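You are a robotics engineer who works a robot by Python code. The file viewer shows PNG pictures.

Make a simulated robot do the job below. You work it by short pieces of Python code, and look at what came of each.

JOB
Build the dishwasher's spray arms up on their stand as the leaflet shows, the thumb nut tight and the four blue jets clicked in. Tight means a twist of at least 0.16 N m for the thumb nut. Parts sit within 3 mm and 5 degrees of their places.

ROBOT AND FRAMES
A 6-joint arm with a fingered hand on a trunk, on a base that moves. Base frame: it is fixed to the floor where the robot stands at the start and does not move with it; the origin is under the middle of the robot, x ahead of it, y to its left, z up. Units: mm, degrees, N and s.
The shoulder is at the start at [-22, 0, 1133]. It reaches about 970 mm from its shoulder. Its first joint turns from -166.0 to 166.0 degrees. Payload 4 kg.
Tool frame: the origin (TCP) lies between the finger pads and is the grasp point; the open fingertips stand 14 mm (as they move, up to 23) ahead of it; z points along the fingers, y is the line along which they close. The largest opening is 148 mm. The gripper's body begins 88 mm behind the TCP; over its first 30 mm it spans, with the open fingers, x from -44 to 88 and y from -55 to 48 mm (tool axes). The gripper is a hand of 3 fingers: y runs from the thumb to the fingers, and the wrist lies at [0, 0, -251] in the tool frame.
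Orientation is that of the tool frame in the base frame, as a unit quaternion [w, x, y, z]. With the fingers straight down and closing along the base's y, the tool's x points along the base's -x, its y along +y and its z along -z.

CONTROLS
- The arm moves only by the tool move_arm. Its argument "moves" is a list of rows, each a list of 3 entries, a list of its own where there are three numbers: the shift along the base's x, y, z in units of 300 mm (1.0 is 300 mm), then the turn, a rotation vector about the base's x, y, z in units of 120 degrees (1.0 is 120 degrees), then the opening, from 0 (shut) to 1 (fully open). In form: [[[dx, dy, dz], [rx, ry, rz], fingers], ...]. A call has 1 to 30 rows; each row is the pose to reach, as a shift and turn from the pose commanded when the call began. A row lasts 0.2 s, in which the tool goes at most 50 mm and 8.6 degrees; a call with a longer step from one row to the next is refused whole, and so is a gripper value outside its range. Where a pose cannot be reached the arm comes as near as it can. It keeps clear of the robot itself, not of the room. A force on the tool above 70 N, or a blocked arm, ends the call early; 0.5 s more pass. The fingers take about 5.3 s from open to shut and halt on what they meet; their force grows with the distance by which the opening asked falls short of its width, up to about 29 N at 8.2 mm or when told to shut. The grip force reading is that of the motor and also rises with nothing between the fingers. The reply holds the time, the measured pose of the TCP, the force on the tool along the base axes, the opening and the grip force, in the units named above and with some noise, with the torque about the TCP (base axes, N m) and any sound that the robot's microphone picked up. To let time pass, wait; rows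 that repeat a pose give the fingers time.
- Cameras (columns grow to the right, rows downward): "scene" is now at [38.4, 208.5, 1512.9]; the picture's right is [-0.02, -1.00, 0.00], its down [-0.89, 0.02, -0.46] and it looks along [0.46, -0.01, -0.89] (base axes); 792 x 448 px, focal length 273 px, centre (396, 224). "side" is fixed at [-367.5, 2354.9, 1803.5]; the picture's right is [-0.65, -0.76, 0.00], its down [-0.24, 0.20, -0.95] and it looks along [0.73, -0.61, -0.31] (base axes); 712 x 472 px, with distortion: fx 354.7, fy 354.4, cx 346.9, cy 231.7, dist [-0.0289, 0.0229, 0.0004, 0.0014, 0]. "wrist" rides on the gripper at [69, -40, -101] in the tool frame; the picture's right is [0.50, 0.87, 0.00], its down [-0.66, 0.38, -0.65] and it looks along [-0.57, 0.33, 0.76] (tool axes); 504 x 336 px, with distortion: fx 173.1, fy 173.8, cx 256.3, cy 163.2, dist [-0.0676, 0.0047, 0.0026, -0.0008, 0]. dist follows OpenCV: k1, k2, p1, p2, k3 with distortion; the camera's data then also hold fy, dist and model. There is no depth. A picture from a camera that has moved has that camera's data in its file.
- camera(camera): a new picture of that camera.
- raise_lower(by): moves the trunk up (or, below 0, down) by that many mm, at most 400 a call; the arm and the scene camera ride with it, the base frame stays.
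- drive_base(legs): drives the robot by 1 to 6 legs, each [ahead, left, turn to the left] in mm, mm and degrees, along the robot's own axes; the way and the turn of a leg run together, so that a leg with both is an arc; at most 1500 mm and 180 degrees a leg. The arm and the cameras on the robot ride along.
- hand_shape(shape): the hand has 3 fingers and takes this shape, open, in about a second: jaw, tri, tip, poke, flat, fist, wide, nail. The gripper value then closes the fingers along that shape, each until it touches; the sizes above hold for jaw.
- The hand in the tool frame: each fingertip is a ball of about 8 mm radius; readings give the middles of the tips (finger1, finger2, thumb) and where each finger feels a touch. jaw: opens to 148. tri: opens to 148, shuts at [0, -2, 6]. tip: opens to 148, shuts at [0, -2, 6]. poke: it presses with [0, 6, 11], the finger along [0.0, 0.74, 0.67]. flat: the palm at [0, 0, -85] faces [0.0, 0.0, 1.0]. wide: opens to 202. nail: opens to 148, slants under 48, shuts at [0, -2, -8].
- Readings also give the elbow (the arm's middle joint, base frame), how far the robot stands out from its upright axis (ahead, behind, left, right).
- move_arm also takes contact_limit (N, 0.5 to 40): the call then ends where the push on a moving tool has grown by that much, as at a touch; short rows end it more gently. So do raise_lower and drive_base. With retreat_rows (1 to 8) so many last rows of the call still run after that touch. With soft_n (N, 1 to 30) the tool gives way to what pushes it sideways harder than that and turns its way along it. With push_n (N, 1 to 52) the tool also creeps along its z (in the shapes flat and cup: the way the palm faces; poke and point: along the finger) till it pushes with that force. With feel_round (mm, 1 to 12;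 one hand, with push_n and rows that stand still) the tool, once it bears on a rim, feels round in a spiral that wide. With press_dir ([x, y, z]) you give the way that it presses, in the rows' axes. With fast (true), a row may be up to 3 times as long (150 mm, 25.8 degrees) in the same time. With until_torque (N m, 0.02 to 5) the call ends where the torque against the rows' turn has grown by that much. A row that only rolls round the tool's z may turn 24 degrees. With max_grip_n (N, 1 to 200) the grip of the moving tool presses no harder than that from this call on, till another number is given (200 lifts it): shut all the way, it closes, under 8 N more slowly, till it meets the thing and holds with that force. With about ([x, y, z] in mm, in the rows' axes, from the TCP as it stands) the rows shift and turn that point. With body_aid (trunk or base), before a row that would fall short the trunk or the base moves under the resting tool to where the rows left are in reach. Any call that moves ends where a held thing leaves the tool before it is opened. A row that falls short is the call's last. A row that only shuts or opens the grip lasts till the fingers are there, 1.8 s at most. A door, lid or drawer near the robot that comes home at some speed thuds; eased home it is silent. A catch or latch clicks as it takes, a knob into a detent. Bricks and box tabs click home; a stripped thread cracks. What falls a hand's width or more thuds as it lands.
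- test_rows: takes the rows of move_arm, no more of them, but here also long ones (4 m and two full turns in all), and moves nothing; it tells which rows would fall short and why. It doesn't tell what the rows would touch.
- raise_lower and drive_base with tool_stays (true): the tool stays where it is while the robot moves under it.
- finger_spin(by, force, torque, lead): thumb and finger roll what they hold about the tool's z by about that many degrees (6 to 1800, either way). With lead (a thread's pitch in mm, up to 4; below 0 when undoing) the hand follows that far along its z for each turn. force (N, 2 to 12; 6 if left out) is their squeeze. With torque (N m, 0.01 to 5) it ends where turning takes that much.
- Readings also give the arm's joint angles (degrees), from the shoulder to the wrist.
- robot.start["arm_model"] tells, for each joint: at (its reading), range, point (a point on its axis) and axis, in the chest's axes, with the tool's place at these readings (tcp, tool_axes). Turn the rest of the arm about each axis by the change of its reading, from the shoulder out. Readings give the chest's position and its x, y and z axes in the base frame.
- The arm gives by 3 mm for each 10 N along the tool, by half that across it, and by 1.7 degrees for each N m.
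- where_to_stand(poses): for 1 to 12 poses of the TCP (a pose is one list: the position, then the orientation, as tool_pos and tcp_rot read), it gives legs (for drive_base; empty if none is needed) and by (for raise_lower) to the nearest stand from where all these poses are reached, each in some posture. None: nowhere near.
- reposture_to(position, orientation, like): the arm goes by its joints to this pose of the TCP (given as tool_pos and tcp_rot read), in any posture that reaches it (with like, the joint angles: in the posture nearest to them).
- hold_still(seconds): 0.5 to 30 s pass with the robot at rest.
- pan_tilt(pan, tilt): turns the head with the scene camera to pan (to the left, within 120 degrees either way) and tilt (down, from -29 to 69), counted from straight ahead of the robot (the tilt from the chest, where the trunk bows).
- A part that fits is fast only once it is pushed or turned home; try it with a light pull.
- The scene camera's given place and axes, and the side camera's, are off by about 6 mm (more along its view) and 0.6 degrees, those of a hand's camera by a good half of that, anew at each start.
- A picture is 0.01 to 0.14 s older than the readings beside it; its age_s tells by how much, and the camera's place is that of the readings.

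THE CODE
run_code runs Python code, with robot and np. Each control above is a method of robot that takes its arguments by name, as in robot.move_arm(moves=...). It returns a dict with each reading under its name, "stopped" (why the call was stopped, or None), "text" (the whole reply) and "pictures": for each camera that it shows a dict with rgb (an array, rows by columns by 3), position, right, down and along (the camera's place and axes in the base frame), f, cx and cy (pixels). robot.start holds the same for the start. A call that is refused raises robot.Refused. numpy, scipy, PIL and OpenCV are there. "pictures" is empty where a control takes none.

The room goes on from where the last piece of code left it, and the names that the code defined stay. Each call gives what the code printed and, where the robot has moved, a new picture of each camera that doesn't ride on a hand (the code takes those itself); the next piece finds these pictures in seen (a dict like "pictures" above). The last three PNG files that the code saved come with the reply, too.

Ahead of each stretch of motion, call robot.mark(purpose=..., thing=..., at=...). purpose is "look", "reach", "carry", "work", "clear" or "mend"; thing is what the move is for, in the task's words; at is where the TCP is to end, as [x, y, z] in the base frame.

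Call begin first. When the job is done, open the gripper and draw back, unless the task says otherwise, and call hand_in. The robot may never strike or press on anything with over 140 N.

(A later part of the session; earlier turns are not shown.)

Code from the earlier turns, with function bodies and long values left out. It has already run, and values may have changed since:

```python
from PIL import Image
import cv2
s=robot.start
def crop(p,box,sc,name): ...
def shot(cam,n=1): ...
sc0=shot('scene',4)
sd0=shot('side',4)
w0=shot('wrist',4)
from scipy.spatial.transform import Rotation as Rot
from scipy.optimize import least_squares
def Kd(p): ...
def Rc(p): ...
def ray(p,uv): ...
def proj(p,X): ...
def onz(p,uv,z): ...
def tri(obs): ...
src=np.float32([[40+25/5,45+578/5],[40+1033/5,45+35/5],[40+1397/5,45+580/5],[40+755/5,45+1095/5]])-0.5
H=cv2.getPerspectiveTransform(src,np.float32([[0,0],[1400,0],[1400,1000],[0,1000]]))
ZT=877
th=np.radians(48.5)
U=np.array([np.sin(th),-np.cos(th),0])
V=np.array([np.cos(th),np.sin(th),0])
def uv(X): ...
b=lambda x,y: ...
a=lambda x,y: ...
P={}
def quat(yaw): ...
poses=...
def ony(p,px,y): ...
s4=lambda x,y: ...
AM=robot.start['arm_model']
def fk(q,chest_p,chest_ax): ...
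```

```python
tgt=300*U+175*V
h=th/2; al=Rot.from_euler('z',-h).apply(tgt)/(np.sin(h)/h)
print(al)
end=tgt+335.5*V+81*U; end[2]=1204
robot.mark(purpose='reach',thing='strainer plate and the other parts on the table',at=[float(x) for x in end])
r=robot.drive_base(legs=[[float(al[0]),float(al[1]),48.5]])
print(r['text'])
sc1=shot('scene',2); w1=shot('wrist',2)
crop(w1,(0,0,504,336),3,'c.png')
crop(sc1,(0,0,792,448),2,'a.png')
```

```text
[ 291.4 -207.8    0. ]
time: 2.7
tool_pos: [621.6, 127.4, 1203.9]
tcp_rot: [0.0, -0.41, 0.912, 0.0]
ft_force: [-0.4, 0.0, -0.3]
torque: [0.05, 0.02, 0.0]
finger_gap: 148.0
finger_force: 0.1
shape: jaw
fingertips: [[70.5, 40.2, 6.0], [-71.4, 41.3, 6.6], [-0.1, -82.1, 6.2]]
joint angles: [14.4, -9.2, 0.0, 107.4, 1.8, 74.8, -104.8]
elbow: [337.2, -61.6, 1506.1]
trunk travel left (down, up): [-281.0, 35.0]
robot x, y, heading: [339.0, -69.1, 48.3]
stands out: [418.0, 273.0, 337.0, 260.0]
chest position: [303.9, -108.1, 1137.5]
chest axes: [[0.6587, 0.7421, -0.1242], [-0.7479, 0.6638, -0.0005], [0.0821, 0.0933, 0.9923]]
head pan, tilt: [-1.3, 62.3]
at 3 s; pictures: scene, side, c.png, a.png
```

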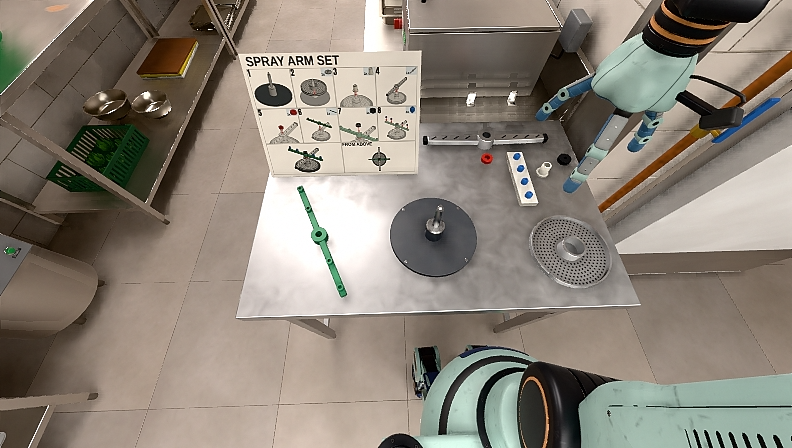

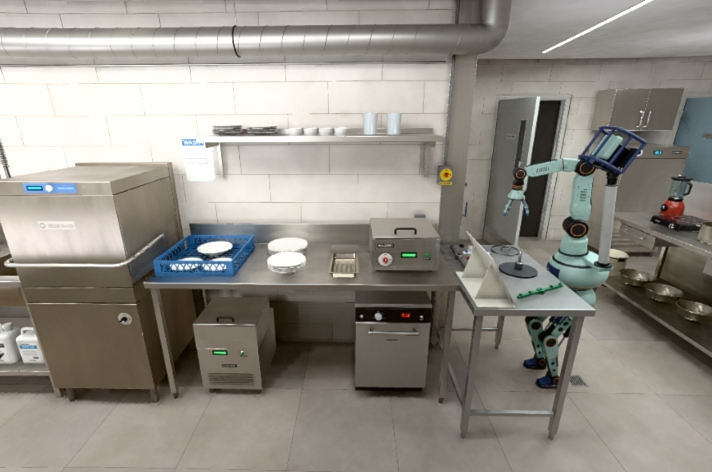

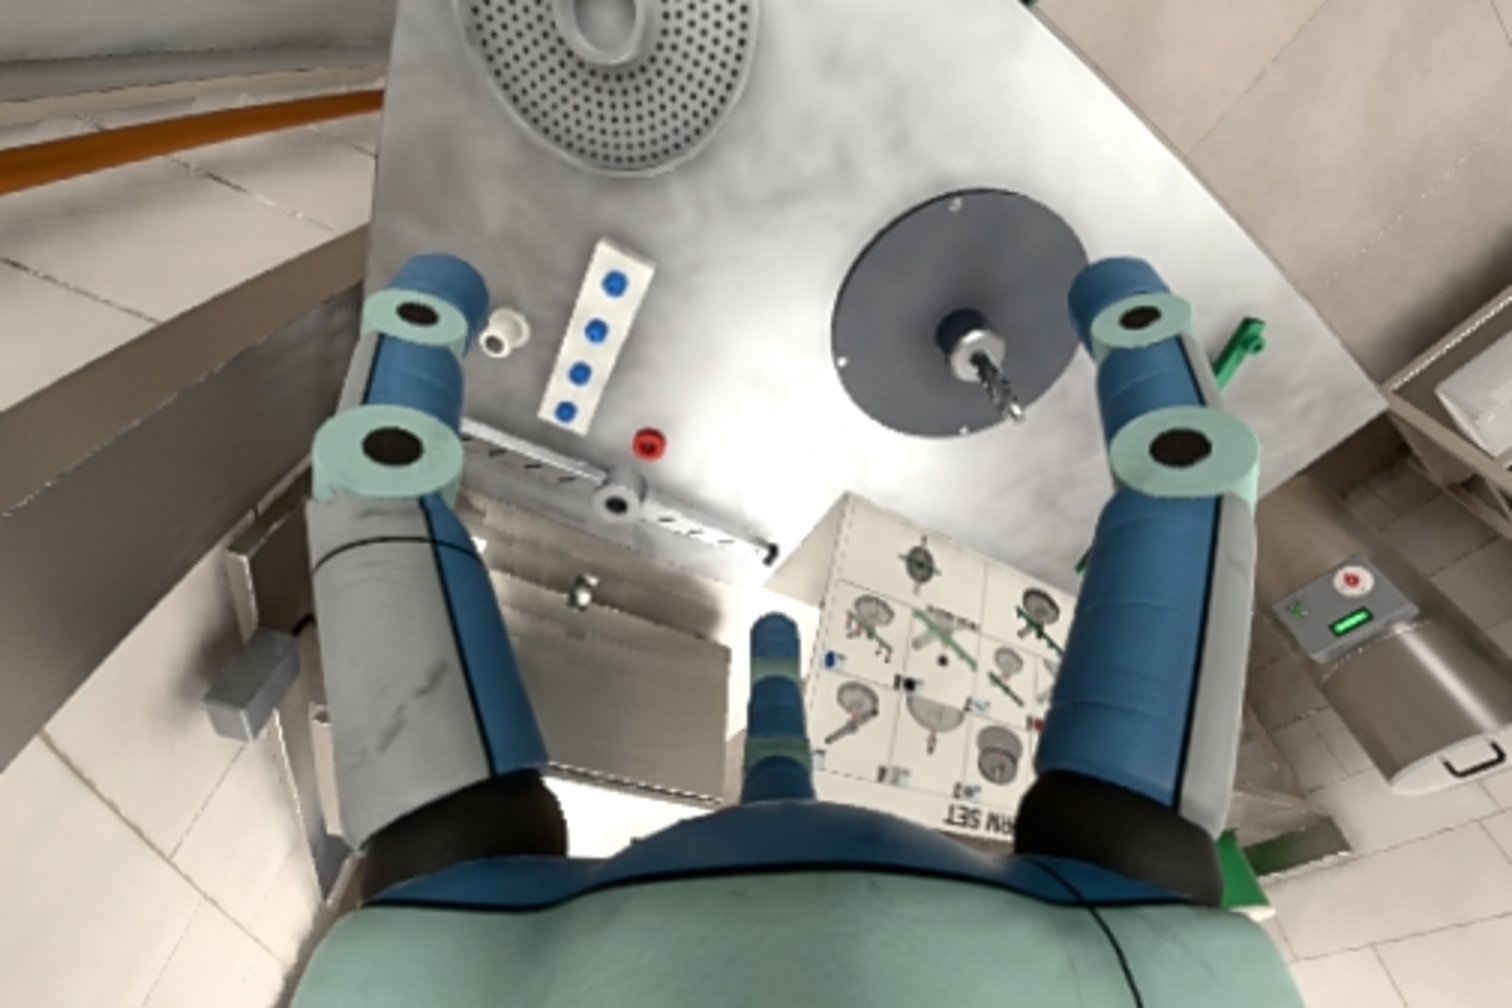

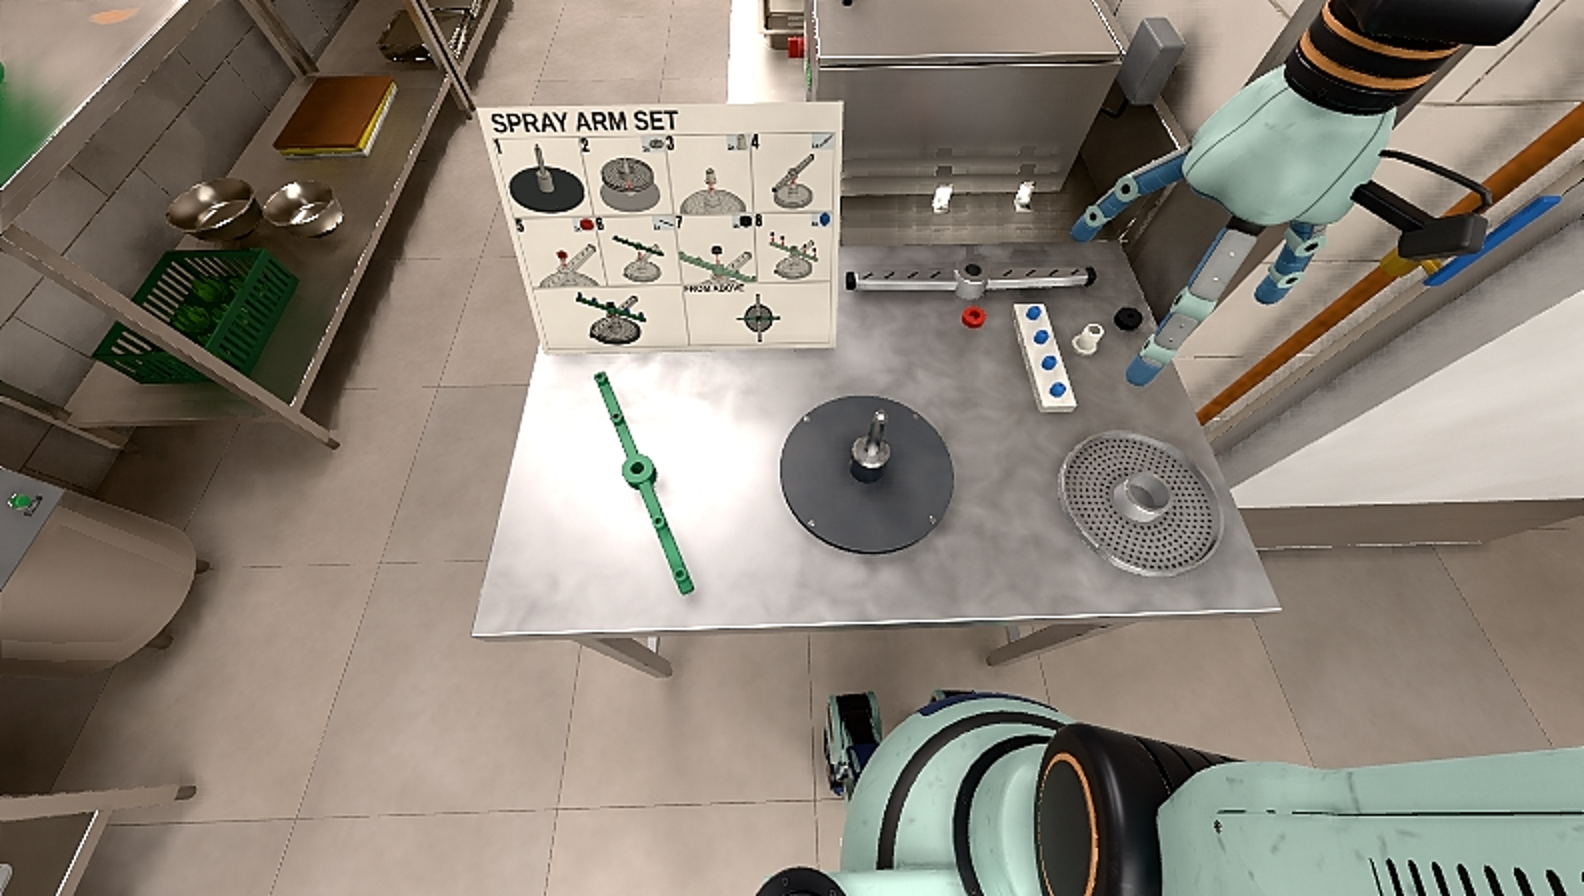

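```python
from PIL import ImageDraw
def zoom(p,c,half,sc=None,curves=(),pts=(),size=480,gamma=1.0,ticks=True):
    # c: centre px (pixel-centre coords); returns PIL image with tick labels
    hx,hy=(half,half) if np.isscalar(half) else half
    sc=sc or size/(2*hx)
    W,Hh=int(2*hx*sc),int(2*hy*sc)
    x0,y0=c[0]-hx,c[1]-hy
    M=np.array([[sc,0,-x0*sc],[0,sc,-y0*sc]],float)
    im=cv2.warpAffine(np.asarray(p['rgb']),M,(W,Hh),flags=cv2.INTER_CUBIC)
    if gamma!=1: im=(255*(im/255.)**gamma).astype(np.uint8)
    im=Image.fromarray(im); d=ImageDraw.Draw(im)
    st=[k for k in (2,5,10,20,50,100) if k*sc>=45][0]
    if ticks:
        for x in range(int(np.ceil(x0/st))*st,int(x0+2*hx)+1,st):
            d.line([((x-x0)*sc,0),((x-x0)*sc,7)],fill=(255,255,0)); d.text(((x-x0)*sc-8,8),str(x),fill=(255,255,0))
        for y in range(int(np.ceil(y0/st))*st,int(y0+2*hy)+1,st):
            d.line([(0,(y-y0)*sc),(7,(y-y0)*sc)],fill=(255,255,0)); d.text((9,(y-y0)*sc-5),str(y),fill=(255,255,0))
    cols=[(255,0,255),(0,255,255),(255,128,0),(0,255,0),(255,255,0),(255,0,0)]
    for i,cv in enumerate(curves):
        for q in (np.array(cv)-[x0,y0])*sc: d.ellipse([q[0]-.8,q[1]-.8,q[0]+.8,q[1]+.8],fill=cols[i%6])
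    for i,q in enumerate(pts):
        q=(np.array(q)-[x0,y0])*sc; d.line([q[0]-5,q[1],q[0]+5,q[1]],fill=cols[i%6]); d.line([q[0],q[1]-5,q[0],q[1]+5],fill=cols[i%6])
    return im
def sheet(ims,name,cols=3):
    w=max(i.width for i in ims); h=max(i.height for i in ims); n=(len(ims)+cols-1)//cols
    S=Image.new('RGB',(w*min(cols,len(ims)),h*n))
    for k,i in enumerate(ims): S.paste(i,((k%cols)*w,(k//cols)*h))
    S.save(name)
zoom(sc1,(500,170),(85,45),sc=9).save('a.png')
sheet([zoom(sc1,(434,236),48,size=720),zoom(sc1,(570,250),48,size=720)],'b.png')
sheet([zoom(w1,(322,105),48,size=720),zoom(w1,(195,125),56,size=720)],'c.png')
```

```text
at 3 s; pictures: a.png, b.png, c.png
```

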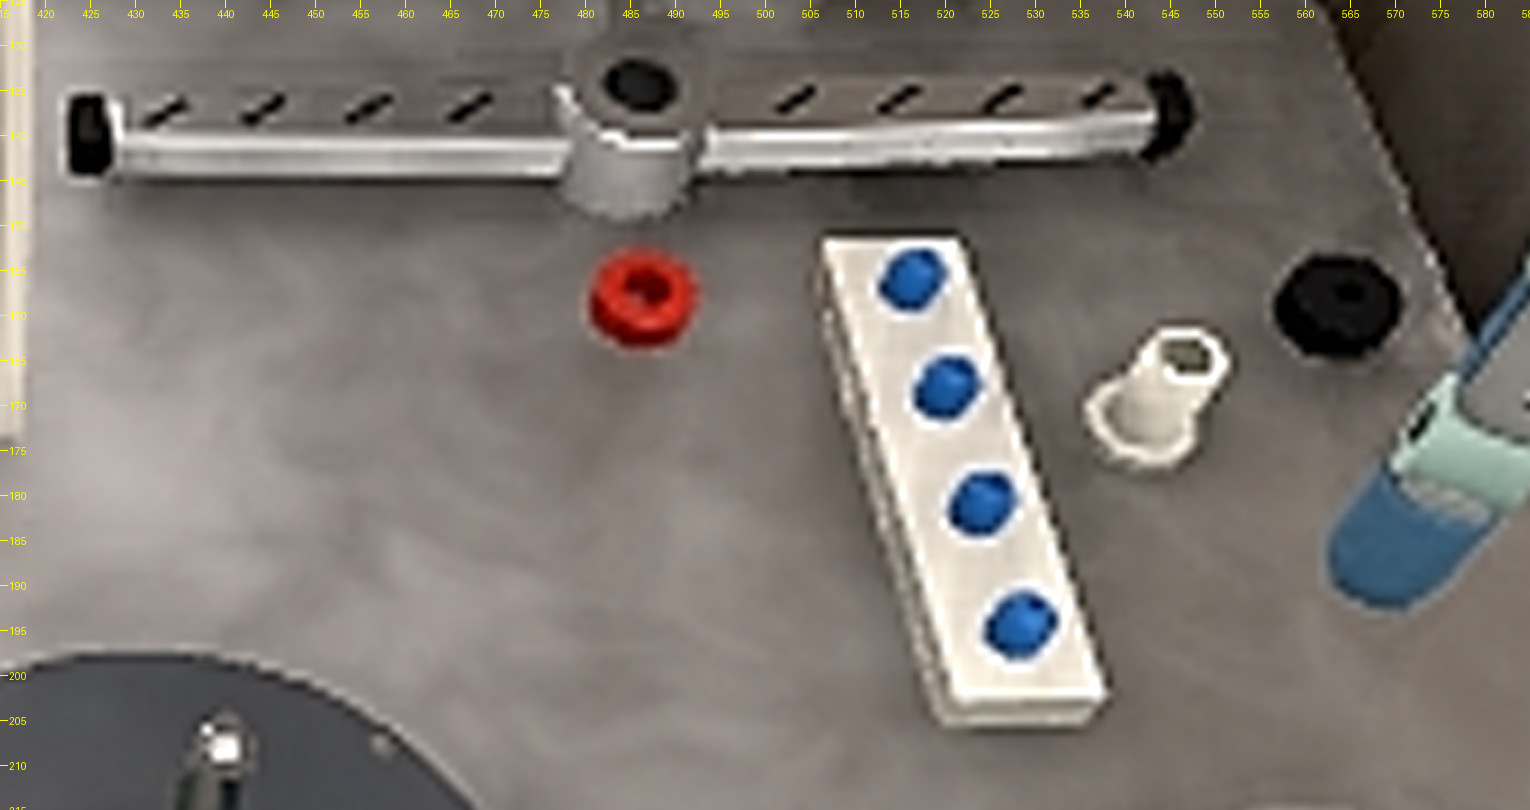

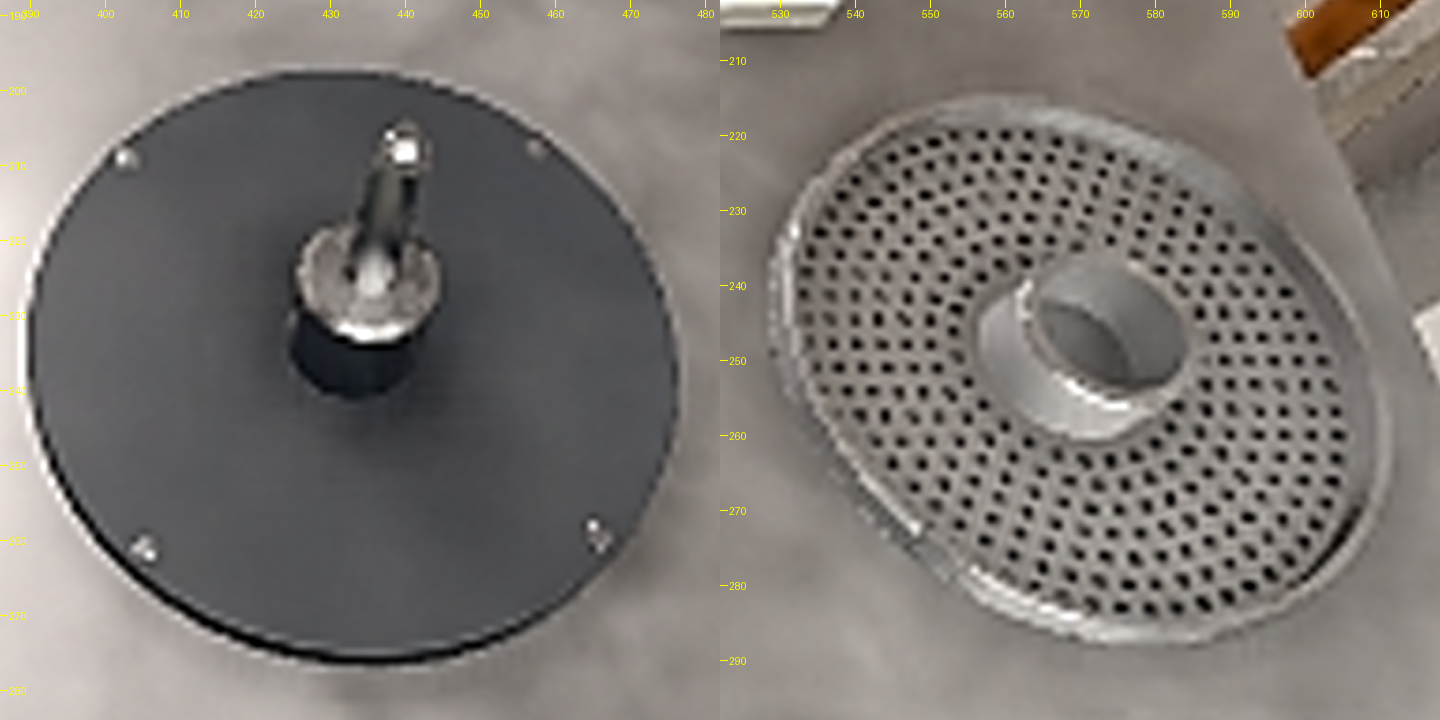

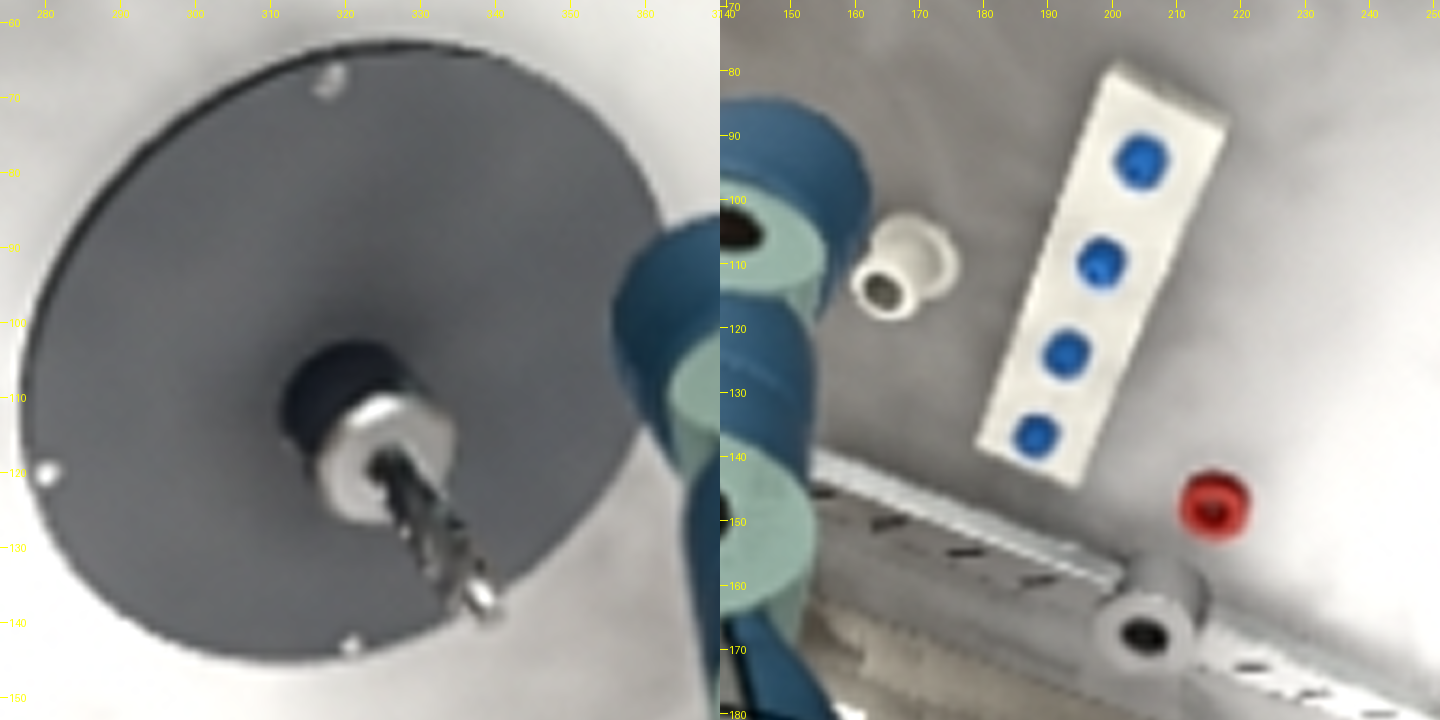

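```python
from scipy import ndimage as ndi
for i in range(3):
    p=robot.camera(camera='wrist')['pictures']['wrist']; print(p['position'],np.round(p['along'],4).tolist())
def chan(p,kind):
    a=np.asarray(p.get('rgbf',p['rgb']),float); R_,G_,B_=a[...,0],a[...,1],a[...,2]
    return {'blue':B_-R_,'red':R_-(G_+B_)/2,'dark':-a.mean(2),'bright':a.mean(2),'green':G_-(R_+B_)/2,'darkG':-G_,'darkR':-R_}[kind]
def cent(p,c,kind,rad,fr=.5):
    ch=chan(p,kind); c=np.array(c,float)
    for it in range(3):
        g=np.arange(-rad,rad+.01,.2); xx,yy=np.meshgrid(c[0]+g,c[1]+g)
        v=ndi.map_coordinates(ch,[yy,xx],order=1); rr=np.hypot(xx-c[0],yy-c[1])
        bg=np.median(v[(rr>rad*.85)&(rr<=rad)]); pk=np.percentile(v[rr<rad*.7],97)
        m=(v>bg+fr*(pk-bg))&(rr<=rad); lab,n=ndi.label(m)
        k=1+np.argmax([(np.exp(-(rr[lab==j+1]/rad*2)**2)).sum() for j in range(n)]); m=lab==k
        c=np.array([xx[m].mean(),yy[m].mean()])
    return c
VIEWS={'sc0':sc0,'w0':w0,'sc1':sc1,'w1':w1}
OBS=[]
def add(n,v,c,kind=None,rad=5):
    if kind: c=cent(VIEWS[v],c,kind,rad)
    OBS[:]=[o for o in OBS if (o[0],o[1])!=(n,v)]
    OBS.append((n,v,np.array(c,float)))
for n,c0,c1,cw in [('j1',b(565,266),(516,156),(188,137)),('j2',b(626,302),(520,168),(193,124)),('j3',b(688,338),(524,181),(198,110)),('j4',b(753,376),(528,194),(204.5,94))]:
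    add(n,'sc0',c0,'blue',6);add(n,'sc1',c1,'blue',6);add(n,'w1',cw,'blue',7)
add('red','sc0',b(456,362),'red',9);add('red','sc1',(486,158),'red',9);add('red','w1',(216,148),'red',9);add('red','w0',(284,216),'red',7)
add('hub','sc0',b(365,262),'dark',5.5);add('hub','sc1',(486,134.3),'dark',6);add('hub','w1',(205,168),'dark',6)
add('bush','sc0',b(708,216),'dark',3);add('bush','sc1',(546.7,164.6),'dark',3.6);add('bush','w1',(164,114.3),'dark',4.2)
add('nut','sc0',b(736,163),'dark',8);add('nut','sc1',(563.5,159),'dark',10);add('nut','w0',(235.3,224),'dark',6)
add('sFR','sc0',b(781,789),'bright',3);add('sFR','sc1',(465.5,259));add('sFR','w1',(318,67.7),'bright',4);add('sFR','w0',(298.6,157),'bright',3)
add('sFL','sc0',b(577,999));add('sFL','sc1',(405,261),'bright',3);add('sFL','w0',(347,145.3),'bright',3)
add('sBL','sc0',b(340,821));add('sBL','sc1',(402.7,209));add('sBL','w1',(320.8,143));add('sBL','w0',(346.3,178.6))
add('sBR','sc1',(457.3,207.5));add('sBR','w1',(280,120))
add('top','sc0',b(541,612));add('top','sc1',(440,207));add('top','w1',(338.7,137.8));add('top','w0',(337.6,201))
add('cR','sc0',b(1402,466));add('cR','sc1',(640.3,304));add('cR','w0',(172.3,157.3))
add('cN','sc0',(291.7,386.7));add('cN','sc1',(235.5,317));add('cN','w0',(492.3,70.3));add('cN','w1',(461.8,136.6))
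add('ghub','sc0',(291.5,262.3),'darkG',5);add('ghub','sc1',(318,233.5),'darkG',5)
ims=[zoom(VIEWS[v],c,12,size=180,pts=[c],ticks=False) for n,v,c in OBS]
for im,(n,v,c) in zip(ims,OBS): ImageDraw.Draw(im).text((2,2),f'{n} {v} {c[0]:.1f} {c[1]:.1f}',fill=(255,255,0))
sheet(ims,'a.png',8)
```

```text
[ 606.8   48.6 1304.8] [0.1318, 0.6399, -0.7571]
[ 606.8   48.6 1304.8] [0.1318, 0.6399, -0.7571]
[ 606.8   48.6 1304.8] [0.1318, 0.6399, -0.7571]
at 3 s; pictures: a.png
```

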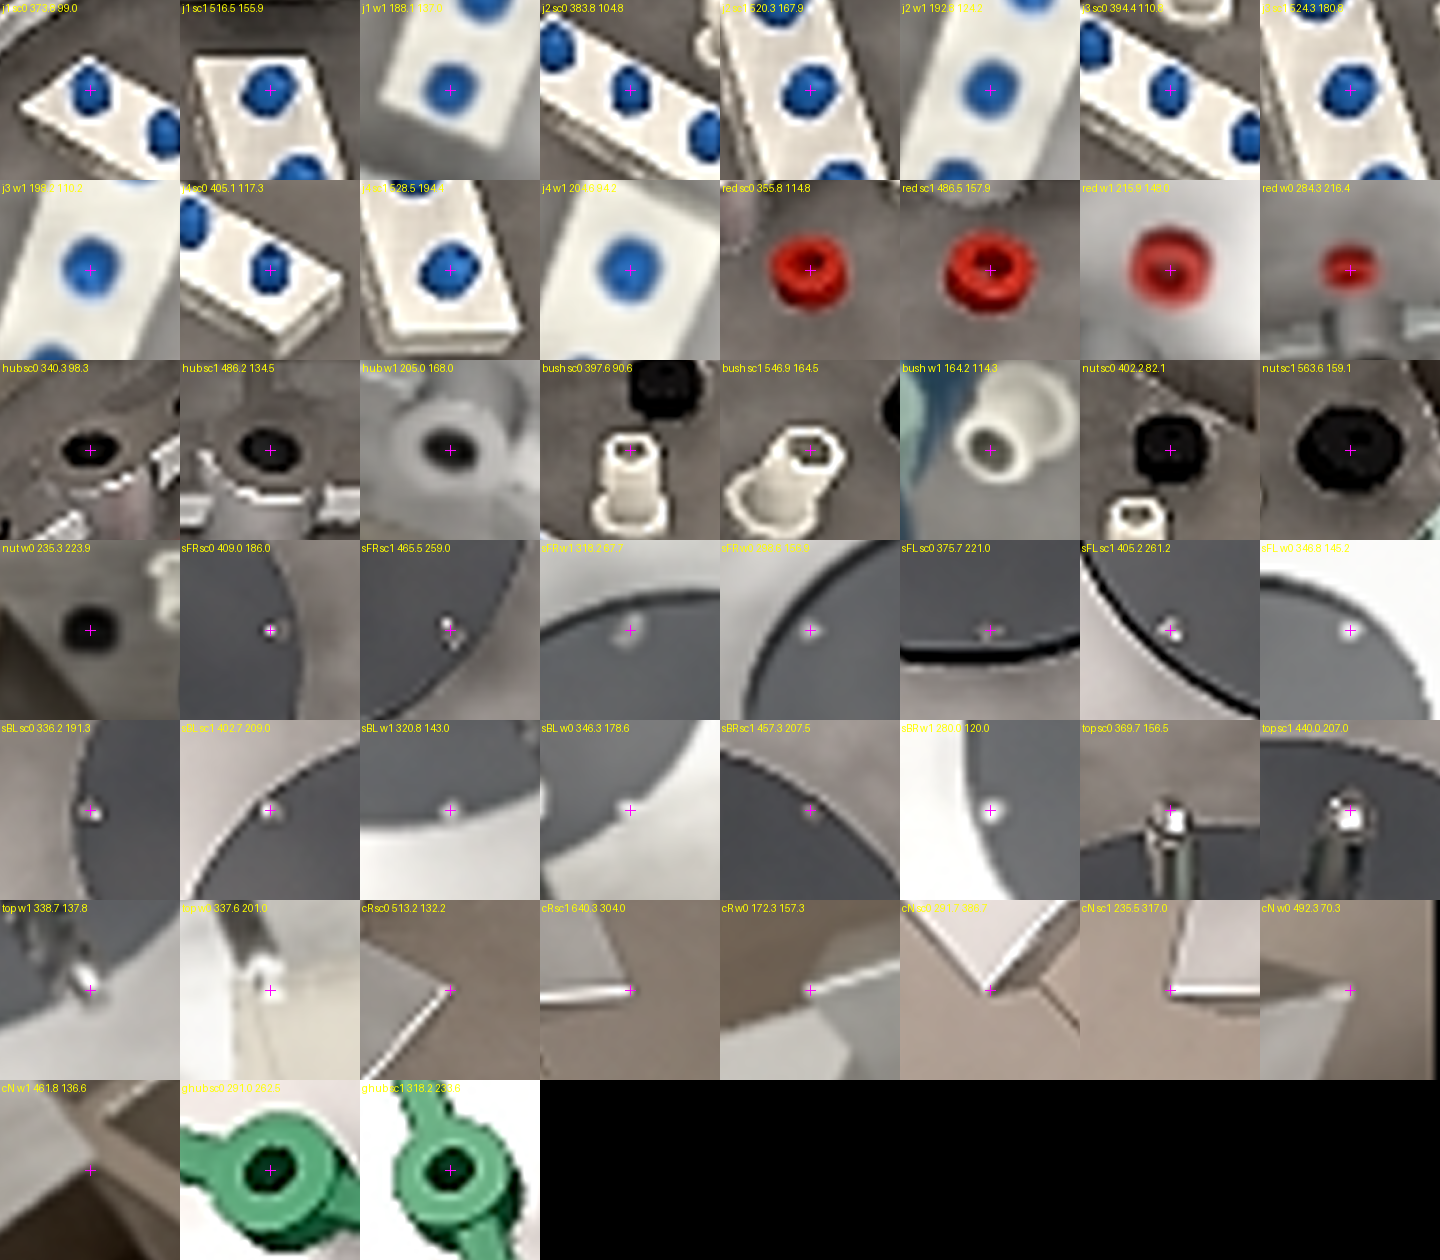

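```python
CAL={'scene':np.zeros(6),'wrist':np.zeros(6)}
def kind_of(p): return 'wrist' if p['f']<200 else 'scene'
def cor(p,e=None,e2=None):
    e=CAL[kind_of(p)] if e is None else e
    if e2 is not None: e=e+e2
    R0=Rc(p); R1=R0@Rot.from_rotvec(np.radians(e[3:6])).as_matrix()
    q=dict(p); q['position']=np.array(p['position'])+R0@e[:3]; q['right'],q['down'],q['along']=R1.T
    return q
SIG={'sFR':.7,'sFL':.7,'sBL':.7,'sBR':.7,'top':1.,'cR':.7,'cN':.7}
EXTRA=[]
def BA(verbose=True):
    names=sorted({o[0] for o in OBS}); vs=sorted({o[1] for o in OBS})
    names=[n for n in names if sum(o[0]==n for o in OBS)>1]
    X0=[tri([(VIEWS[v],c) for m,v,c in OBS if m==n])[0] for n in names]
    def un(x):
        return {'scene':x[:6],'wrist':x[6:12]},{v:x[12+6*i:18+6*i] for i,v in enumerate(vs)},{n:x[12+6*len(vs)+3*i:15+6*len(vs)+3*i] for i,n in enumerate(names)}
    def f(x):
        C,E,X=un(x); res=[C['scene']/[4,4,7,.4,.4,.4],C['wrist']/[2.2,2.2,4,.25,.25,.25]]
        for v in vs:
            res.append(E[v]/[.4,.4,.4,.06,.06,.06])
            q=cor(VIEWS[v],C[kind_of(VIEWS[v])],E[v]); oo=[o for o in OBS if o[1]==v and o[0] in X]
            if oo: res.append(((proj(q,np.array([X[o[0]] for o in oo]))-np.array([o[2] for o in oo]))/np.array([SIG.get(o[0],.25) for o in oo])[:,None]).ravel())
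        zj=np.array([X[k][2] for k in ('j1','j2','j3','j4')]); res.append((zj-zj.mean())/.3)
        zs=np.array([X[k][2] for k in ('sFR','sFL','sBL','sBR')]); res.append((zs-zs.mean())/.3)
        res.append([(X['cR'][2]-X['cN'][2])/.3])
        for g in EXTRA: res.append(g(C,E,X))
        return np.concatenate(res)
    so=least_squares(f,np.r_[np.zeros(12+6*len(vs)),np.ravel(X0)],loss='soft_l1',f_scale=2)
    C,E,X=un(so.x); sd=np.sqrt(np.diag(np.linalg.inv(so.jac.T@so.jac))); Cs,_,Xs=un(sd)
    CAL.update(C)
    if verbose:
        print('cost',so.cost,len(so.fun)); print(C,Cs)
        for n in names: print(n,X[n],uv(X[n]),Xs[n])
    return X,E
X,E=BA()
def toolR(r):
    q=r['tcp_rot']; return Rot.from_quat([q[1],q[2],q[3],q[0]]).as_matrix()
def tipsW(r): return np.array(r['fingertips'])@toolR(r).T+r['tool_pos']
def sph(p,c,rad,n=60):
    d=c-p['position']; L=np.linalg.norm(d); d/=L; e1=np.cross(d,[0.3,0.1,1]); e1/=np.linalg.norm(e1); e2=np.cross(d,e1)
    t=np.linspace(0,2*np.pi,n,endpoint=False); a_=np.arcsin(rad/L)
    return proj(p,p['position']+L*(np.cos(a_)*d+np.sin(a_)*(np.outer(np.cos(t),e1)+np.outer(np.sin(t),e2))))
r1=r
ims=[]
for pv in (w1,sc1):
    for t in tipsW(r1): ims.append(zoom(pv,proj(pv,t),30 if pv is w1 else 14,curves=[sph(pv,t,8),sph(cor(pv),t,8)]))
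sheet(ims,'a.png')
```

```text
cost 9.57937556436427 147
{'scene': array([-1.98, -3.46,  4.06,  0.2 ,  0.17,  0.4 ]), 'wrist': array([-0.64, -0.09,  0.2 ,  0.08,  0.01, -0.16])} {'scene': array([2.26, 2.56, 3.5 , 0.17, 0.17, 0.21]), 'wrist': array([2.1 , 1.95, 2.92, 0.18, 0.18, 0.2 ])}
bush [867.37 180.15 910.15] [530.26 709.66 910.15] [4.75 2.51 5.29]
cN [ 17.84 422.87 873.82] [-266.84  328.53  873.82] [2.35 2.34 4.97]
cR [ 704.31 -185.82  873.83] [650.62 327.52 873.83] [5.16 4.02 4.98]
ghub [272.3  452.43 897.5 ] [-95.85 519.28 897.5 ] [1.55 1.9  5.15]
hub [836.17 370.03 909.1 ] [381.07 831.2  909.1 ] [4.04 2.6  4.73]
j1 [844.94 260.78 897.02] [460.03 755.19 897.02] [4.08 2.41 4.76]
j2 [815.29 227.11 897.  ] [460.13 710.32 897.  ] [3.86 2.3  4.76]
j3 [785.28 193.34 897.01] [460.03 665.14 897.01] [3.63 2.23 4.76]
j4 [754.84 159.39 896.99] [459.72 619.55 896.99] [3.4  2.2  4.75]
nut [949.91 160.61 883.96] [605.02 749.72 883.96] [5.96 2.82 5.54]
red [787.58 321.17 883.06] [377.05 762.4  883.06] [3.7  2.31 4.83]
sBL [479.65 362.46 888.42] [119.06 589.3  888.42] [2.03 1.91 4.23]
sBR [588.77 265.97 888.41] [264.73 589.34 888.41] [2.58 2.17 4.23]
sFL [382.44 253.34 888.42] [118.56 443.15 888.42] [1.76 1.72 4.23]
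sFR [491.08 157.18 888.41] [263.65 443.12 888.41] [2.03 1.91 4.22]
top [ 484.58  258.33 1018.68] [ 191.75  514.57 1018.68] [2.04 1.98 3.97]
at 3 s; pictures: a.png
```

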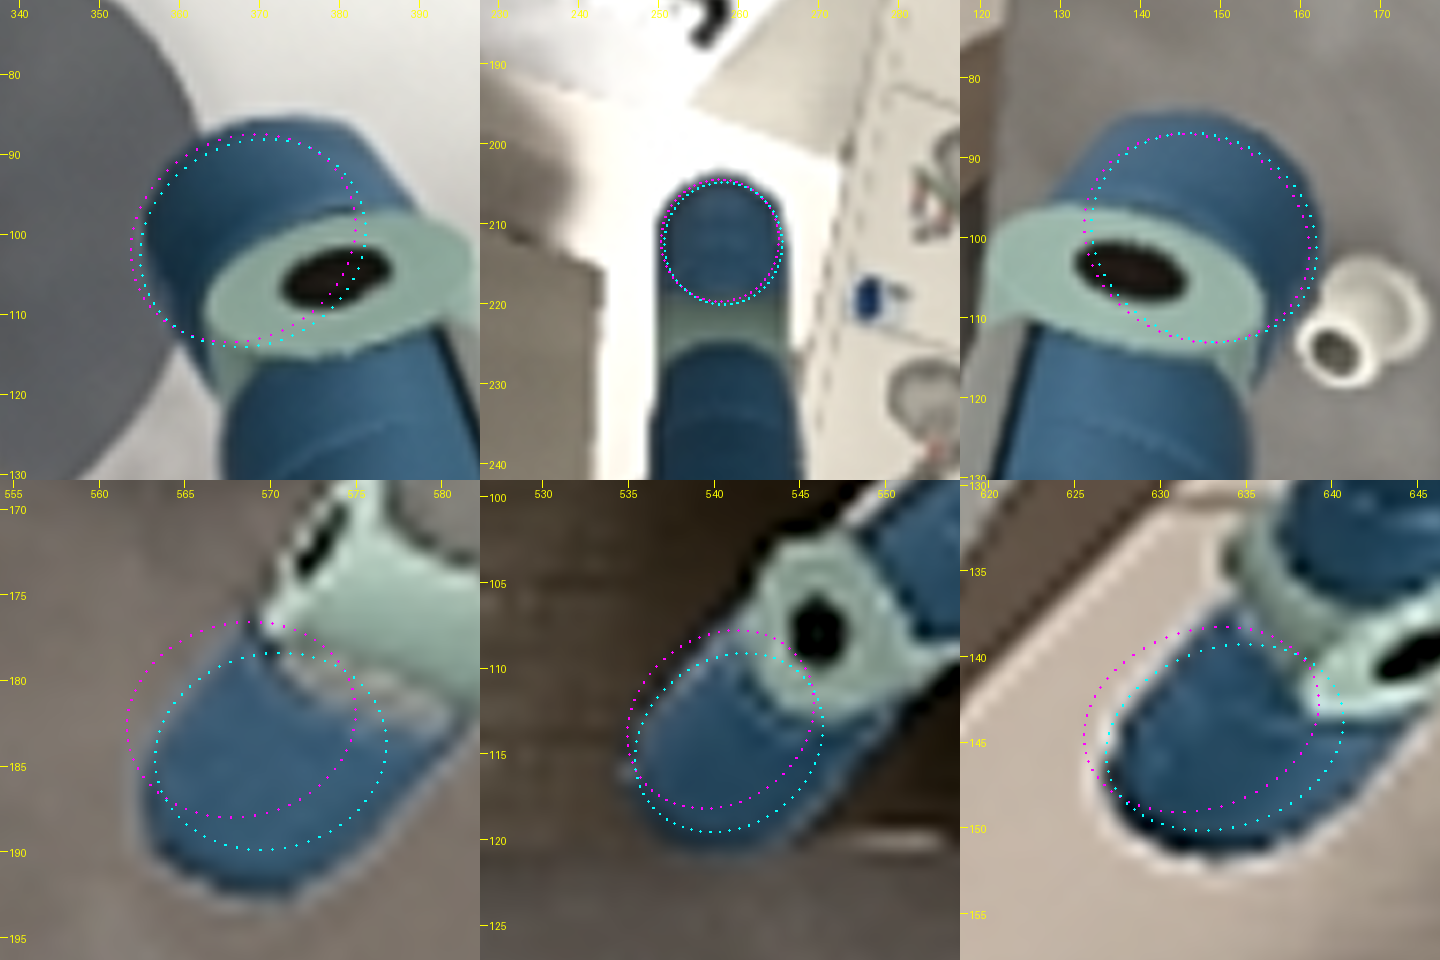

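```python
def circ(c,z,rad,n=48):
    t=np.linspace(0,2*np.pi,n,endpoint=False); return np.c_[c[0]+rad*np.cos(t),c[1]+rad*np.sin(t),np.full(n,z)]
def over(p,c,rings,half,size=480,gamma=1,zc=None):
    q=cor(p); zc=np.mean([z for z,_ in rings]) if zc is None else zc
    return zoom(p,proj(q,[c[0],c[1],zc]),half,size=size,gamma=gamma,curves=[proj(q,circ(c,z,rad,int(24+rad*1.2))) for z,rad in rings])
ST=np.mean([X[k] for k in ('sFR','sFL','sBL','sBR')],0); print(ST)
print('boss',tri([(cor(sc1),(435,225.5)),(cor(w1),(325.3,118)),(cor(sc0),b(556,748))]))
sv,_=tri([(cor(sc1),(573.5,246)),(cor(sc0),b(1070,427)),(cor(w0),(223,182))]); print(sv,_)
ZT=874
sheet([over(p,ST,[(884,21),(936,21),(1005,7),(1019,4),(884,112)],32) for p in (sc0,sc1,w1,w0)]+[over(p,sv,[(876,25),(906,25),(906,22),(874,100),(888,100)],44) for p in (sc0,sc1,w1,w0)],'a.png',4)
sheet([zoom(sc1,(314,93),24,size=700),zoom(sc0,(125,178),32,size=700)],'b.png')
```

```text
[485.49 259.74 888.41]
boss (array([485.11, 259.01, 930.86]), [array([-0.2,  0.1]), array([-0.2,  0.4]), array([0.4, 0.1])])
[704.11  -2.48 899.89] [array([ 0.2, -0. ]), array([-0.1,  1. ]), array([-0.2,  0.7])]
at 3 s; pictures: a.png, b.png
```

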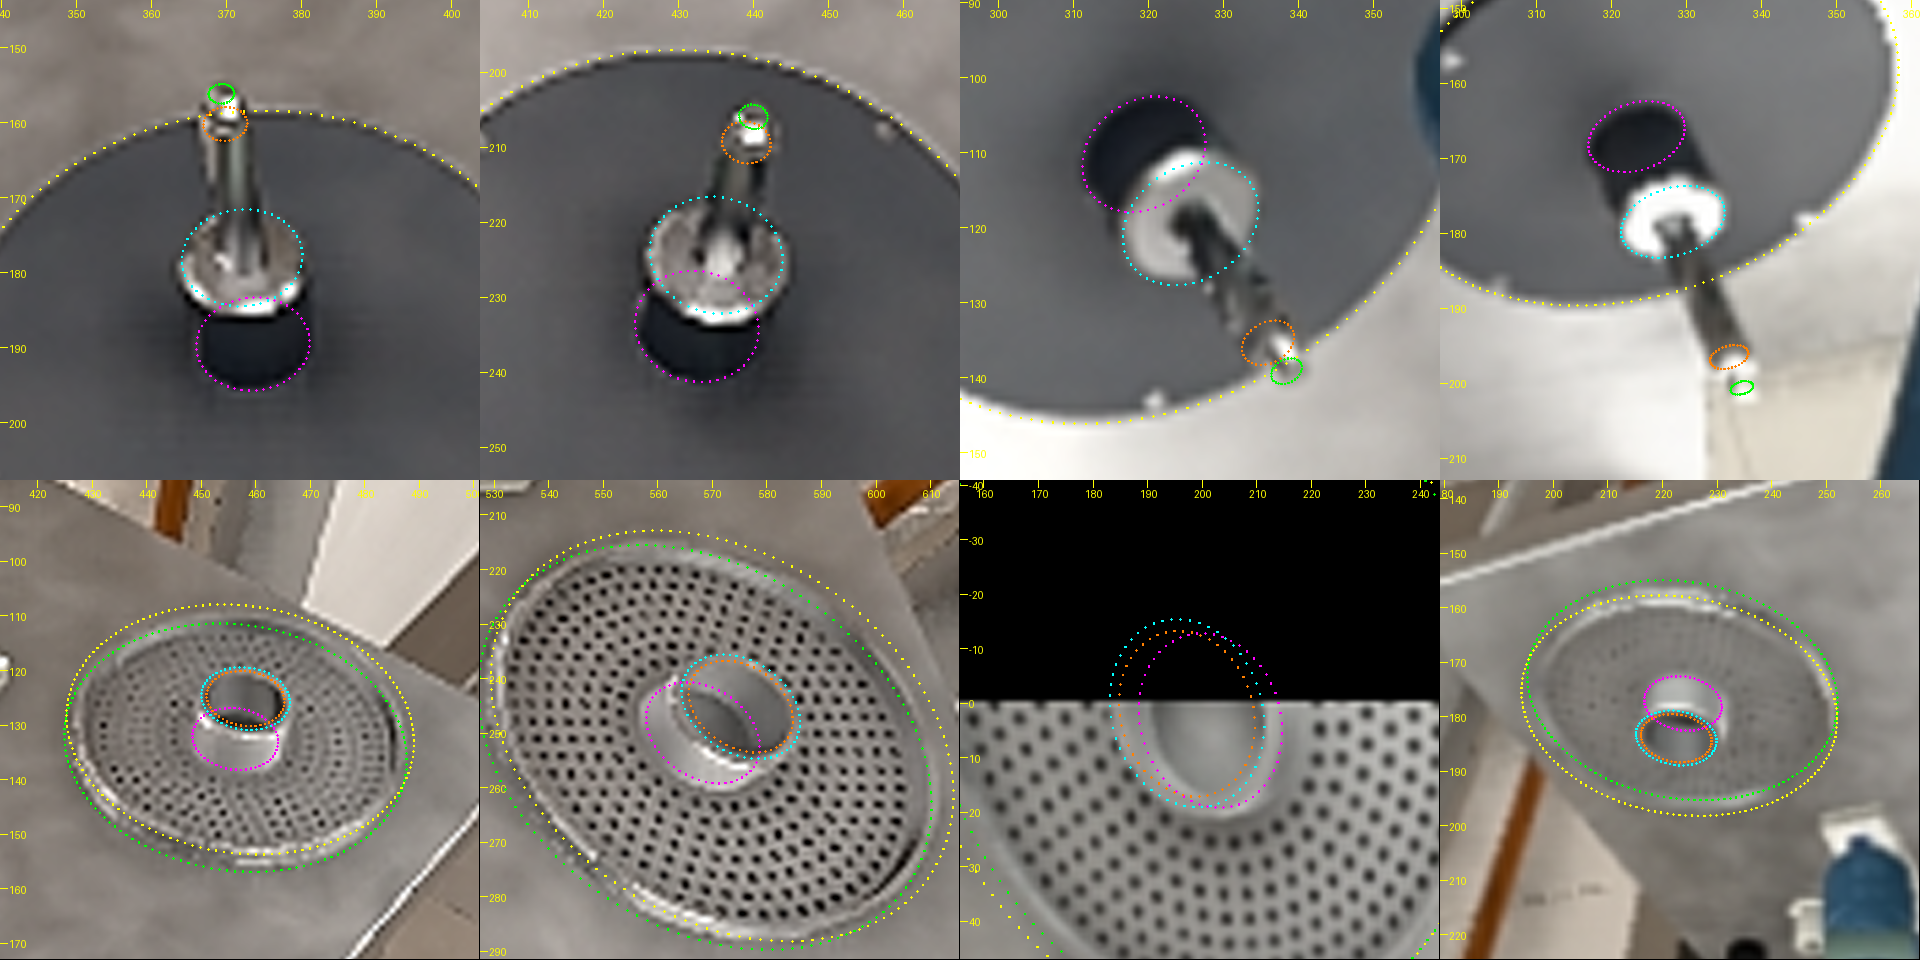

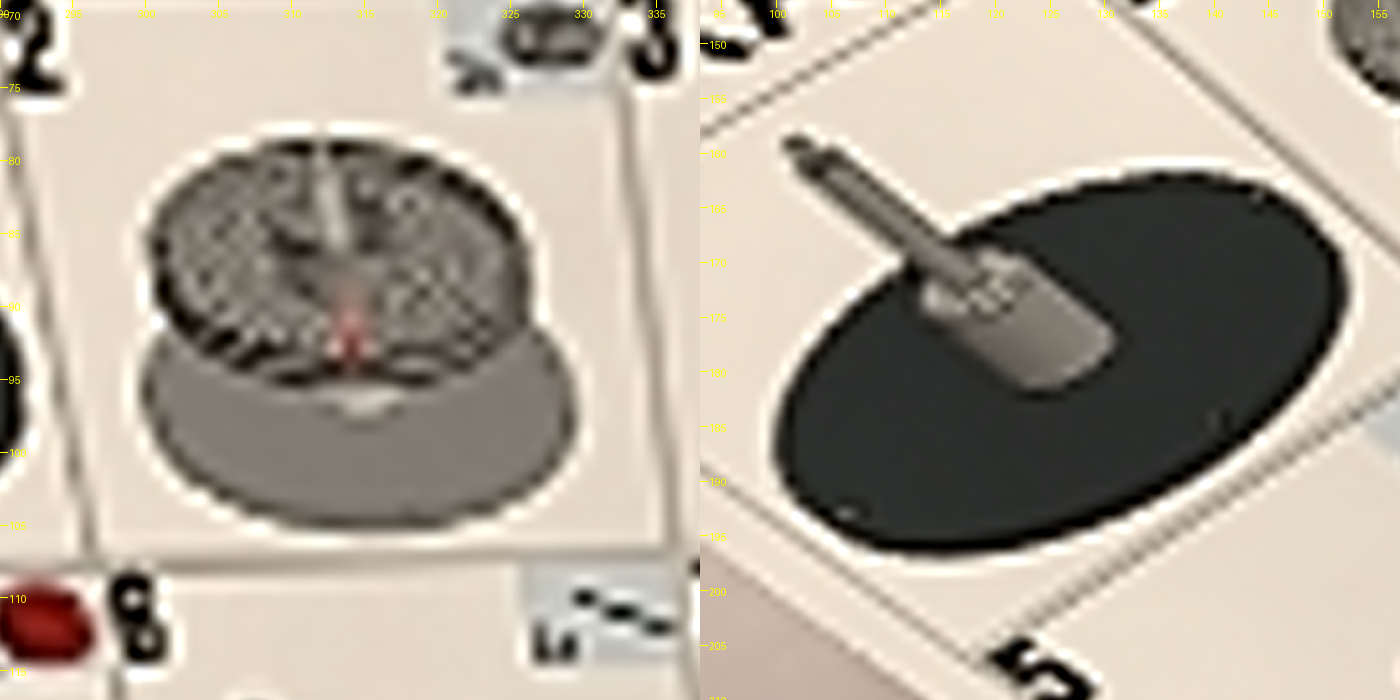

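```python
HEAD=48.5
def Ryaw(y): return Rot.from_euler('z',HEAD+y,degrees=True)*Rot.from_quat([0,1,0,0])
S={'p':np.array(r1['tool_pos'],float),'R':Rot.from_matrix(toolR(r1)),'g':148.,'r':r1}
def yaw_of(Rm):
    v=(Rot.from_matrix(Rm)*Ryaw(0).inv()).as_euler('zyx',degrees=True); return v
def show(r):
    print('t',r['time'],'pos',r['tool_pos'],'cmd',S['p'],'ypr',yaw_of(toolR(r)),'F',r['ft_force'],'T',r['torque'],'gap',r['finger_gap'],'grip',r['finger_force'],'tips',r['fingertips'])
    known={'stopped','text','time','tool_pos','tcp_rot','ft_force','torque','finger_gap','finger_force','shape','fingertips','joint angles','elbow','trunk travel left (down, up)','robot x, y, heading','stands out','chest position','chest axes','head pan, tilt','pictures'}
    ex={k:v for k,v in r.items() if k not in known}
    if ex or r['stopped']: print('   stopped:',r['stopped'],ex)
def curve(pts,blend=60):
    pts=[np.array(x,float) for x in pts]; out=[pts[0]]
    for i in range(1,len(pts)-1):
        bl=blend[i-1] if not np.isscalar(blend) else blend
        a_,b_,c_=pts[i-1],pts[i],pts[i+1]; la,lc=np.linalg.norm(b_-a_),np.linalg.norm(c_-b_)
        da=min(bl,la*(1 if i==1 else .5)); dc=min(bl,lc*(1 if i==len(pts)-2 else .5))
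        p0=b_+(a_-b_)*da/max(la,1e-9); p2=b_+(c_-b_)*dc/max(lc,1e-9)
        out+=[(1-t)**2*p0+2*t*(1-t)*b_+t*t*p2 for t in np.linspace(0,1,15)]
    out.append(pts[-1]); return np.array(out)
def plan(pts,yaw=None,g=None,n=None,speed=150,blend=60,turn=(0,1),gspan=(0,0),Rend=None):
    C=curve([S['p']]+list(pts),blend); L=np.r_[0,np.cumsum(np.linalg.norm(np.diff(C,axis=0),axis=1))]
    Rn=Rend if Rend is not None else (S['R'] if yaw is None else Ryaw(yaw)); rv=(Rn*S['R'].inv()).as_rotvec(degrees=True)
    g=S['g'] if g is None else g
    n=n or max(2,int(np.ceil(L[-1]/speed/.2)))
    while True:
        t=np.arange(1,n+1)/n; a_=.3
        sfr=np.where(t<a_,t*t/(2*a_),np.where(t>1-a_,1-a_-(1-t)**2/(2*a_),t-a_/2))/(1-a_)
        Pp=np.array([np.interp(sfr*L[-1],L,C[:,k]) for k in range(3)]).T
        w=np.clip((sfr-turn[0])/(turn[1]-turn[0]),0,1)
        if turn!=(0,1): w=.5*w+.5*(3*w*w-2*w**3)
        gg=np.full(n,float(g)) if gspan==(0,0) else S['g']+(g-S['g'])*np.clip((t-gspan[0])/max(gspan[1]-gspan[0],1e-6),0,1)
        st=np.linalg.norm(np.diff(np.vstack([S['p'],Pp]),axis=0),axis=1).max(); sr=np.diff(np.r_[0,w]).max()*np.linalg.norm(rv)
        if st<49 and sr<8.4: break
        n+=1
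    return [(Pp[i],w[i]*rv,gg[i]) for i in range(n)]
def rows_of(pl): return [[[float(x) for x in (p_-S['p'])/300],[float(x) for x in np.array(rv)/120],float(np.clip(g/148,0,1))] for p_,rv,g in pl]
LOG=[]
def run(pl,hold=0,quiet=False,**kw):
    pl=list(pl)+[pl[-1]]*hold
    r=robot.move_arm(moves=rows_of(pl),**kw)
    S['g']=pl[-1][2]; S['r']=r; LOG.append({k:v for k,v in r.items() if k!='pictures'})
    if r['stopped'] or any(k in kw for k in ('push_n','soft_n')):
        S['p']=np.array(r['tool_pos'],float); S['R']=Rot.from_matrix(toolR(r))
    else:
        S['p']=np.array(pl[-1][0]); S['R']=Rot.from_rotvec(pl[-1][1],degrees=True)*S['R']
    if not quiet: show(r)
    return r
def stay(g=None,n=1): return [(S['p'].copy(),np.zeros(3),S['g'] if g is None else g)]*n
def mark(pu,thing,at): robot.mark(purpose=pu,thing=thing,at=[float(round(x,1)) for x in at])
def view(name,cam='wrist'):
    p=shot(cam,2); p['rd']={k:v for k,v in S['r'].items() if k!='pictures'}; VIEWS[name]=p; return p
SV=np.array([703.,-1.5,901])
pl=plan([[SV[0],SV[1],1040],[SV[0],SV[1],965]],yaw=-35,g=76,n=13,blend=90)
print(robot.test_rows(moves=rows_of(pl))['text'])
mark('reach','strainer plate',[SV[0],SV[1],908])
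r=run(pl,hold=1)
print(r['text']); print(r['pictures'].keys())
w2=view('w2'); sc2=view('sc2','scene')
q=cor(w2)
zoom(w2,(252,168),(252,168),sc=3,curves=[proj(q,circ(SV,z,rad)) for z,rad in [(876,25),(901,25),(886,95)]]).save('a.png')
```

```text
every row is in reach
fingertips at the last pose, as now bent (base frame): [[626.0, 22.0, 958.0], [764.0, 56.0, 958.0], [723.0, -81.0, 958.0]]
t 5.6 pos [703.0, -0.8, 964.6] cmd [703.   -1.5 965. ] ypr [-34.95   0.03   0.23] F [-0.2, -0.3, -0.1] T [0.03, 0.0, 0.03] gap 75.9 grip 0.0 tips [[39.9, 22.7, 6.1], [-39.0, 22.3, 6.1], [-0.1, -45.5, 6.4]]
   stopped: None {"joints allow a turn about the tool's z of": [270.0, -70.0]}
time: 5.6
tool_pos: [703.0, -0.8, 964.6]
tcp_rot: [0.0, -0.118, 0.993, 0.002]
ft_force: [-0.2, -0.3, -0.1]
torque: [0.03, 0.0, 0.03]
finger_gap: 75.9
finger_force: 0.0
shape: jaw
fingertips: [[39.9, 22.7, 6.1], [-39.0, 22.3, 6.1], [-0.1, -45.5, 6.4]]
joint angles: [37.0, 13.2, 0.0, 125.6, 7.7, 35.7, -98.2]
elbow: [473.8, -30.6, 1473.6]
joints allow a turn about the tool's z of: [270.0, -70.0]
trunk travel left (down, up): [-281.0, 35.0]
robot x, y, heading: [339.5, -69.6, 48.3]
stands out: [371.0, 273.0, 336.0, 298.0]
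chest position: [305.5, -107.1, 1136.5]
chest axes: [[0.6583, 0.7423, -0.1248], [-0.7482, 0.6635, 0.0], [0.0828, 0.0933, 0.9922]]
head pan, tilt: [-1.3, 62.3]
dict_keys([])
at 6 s; pictures: scene, side, a.png
```

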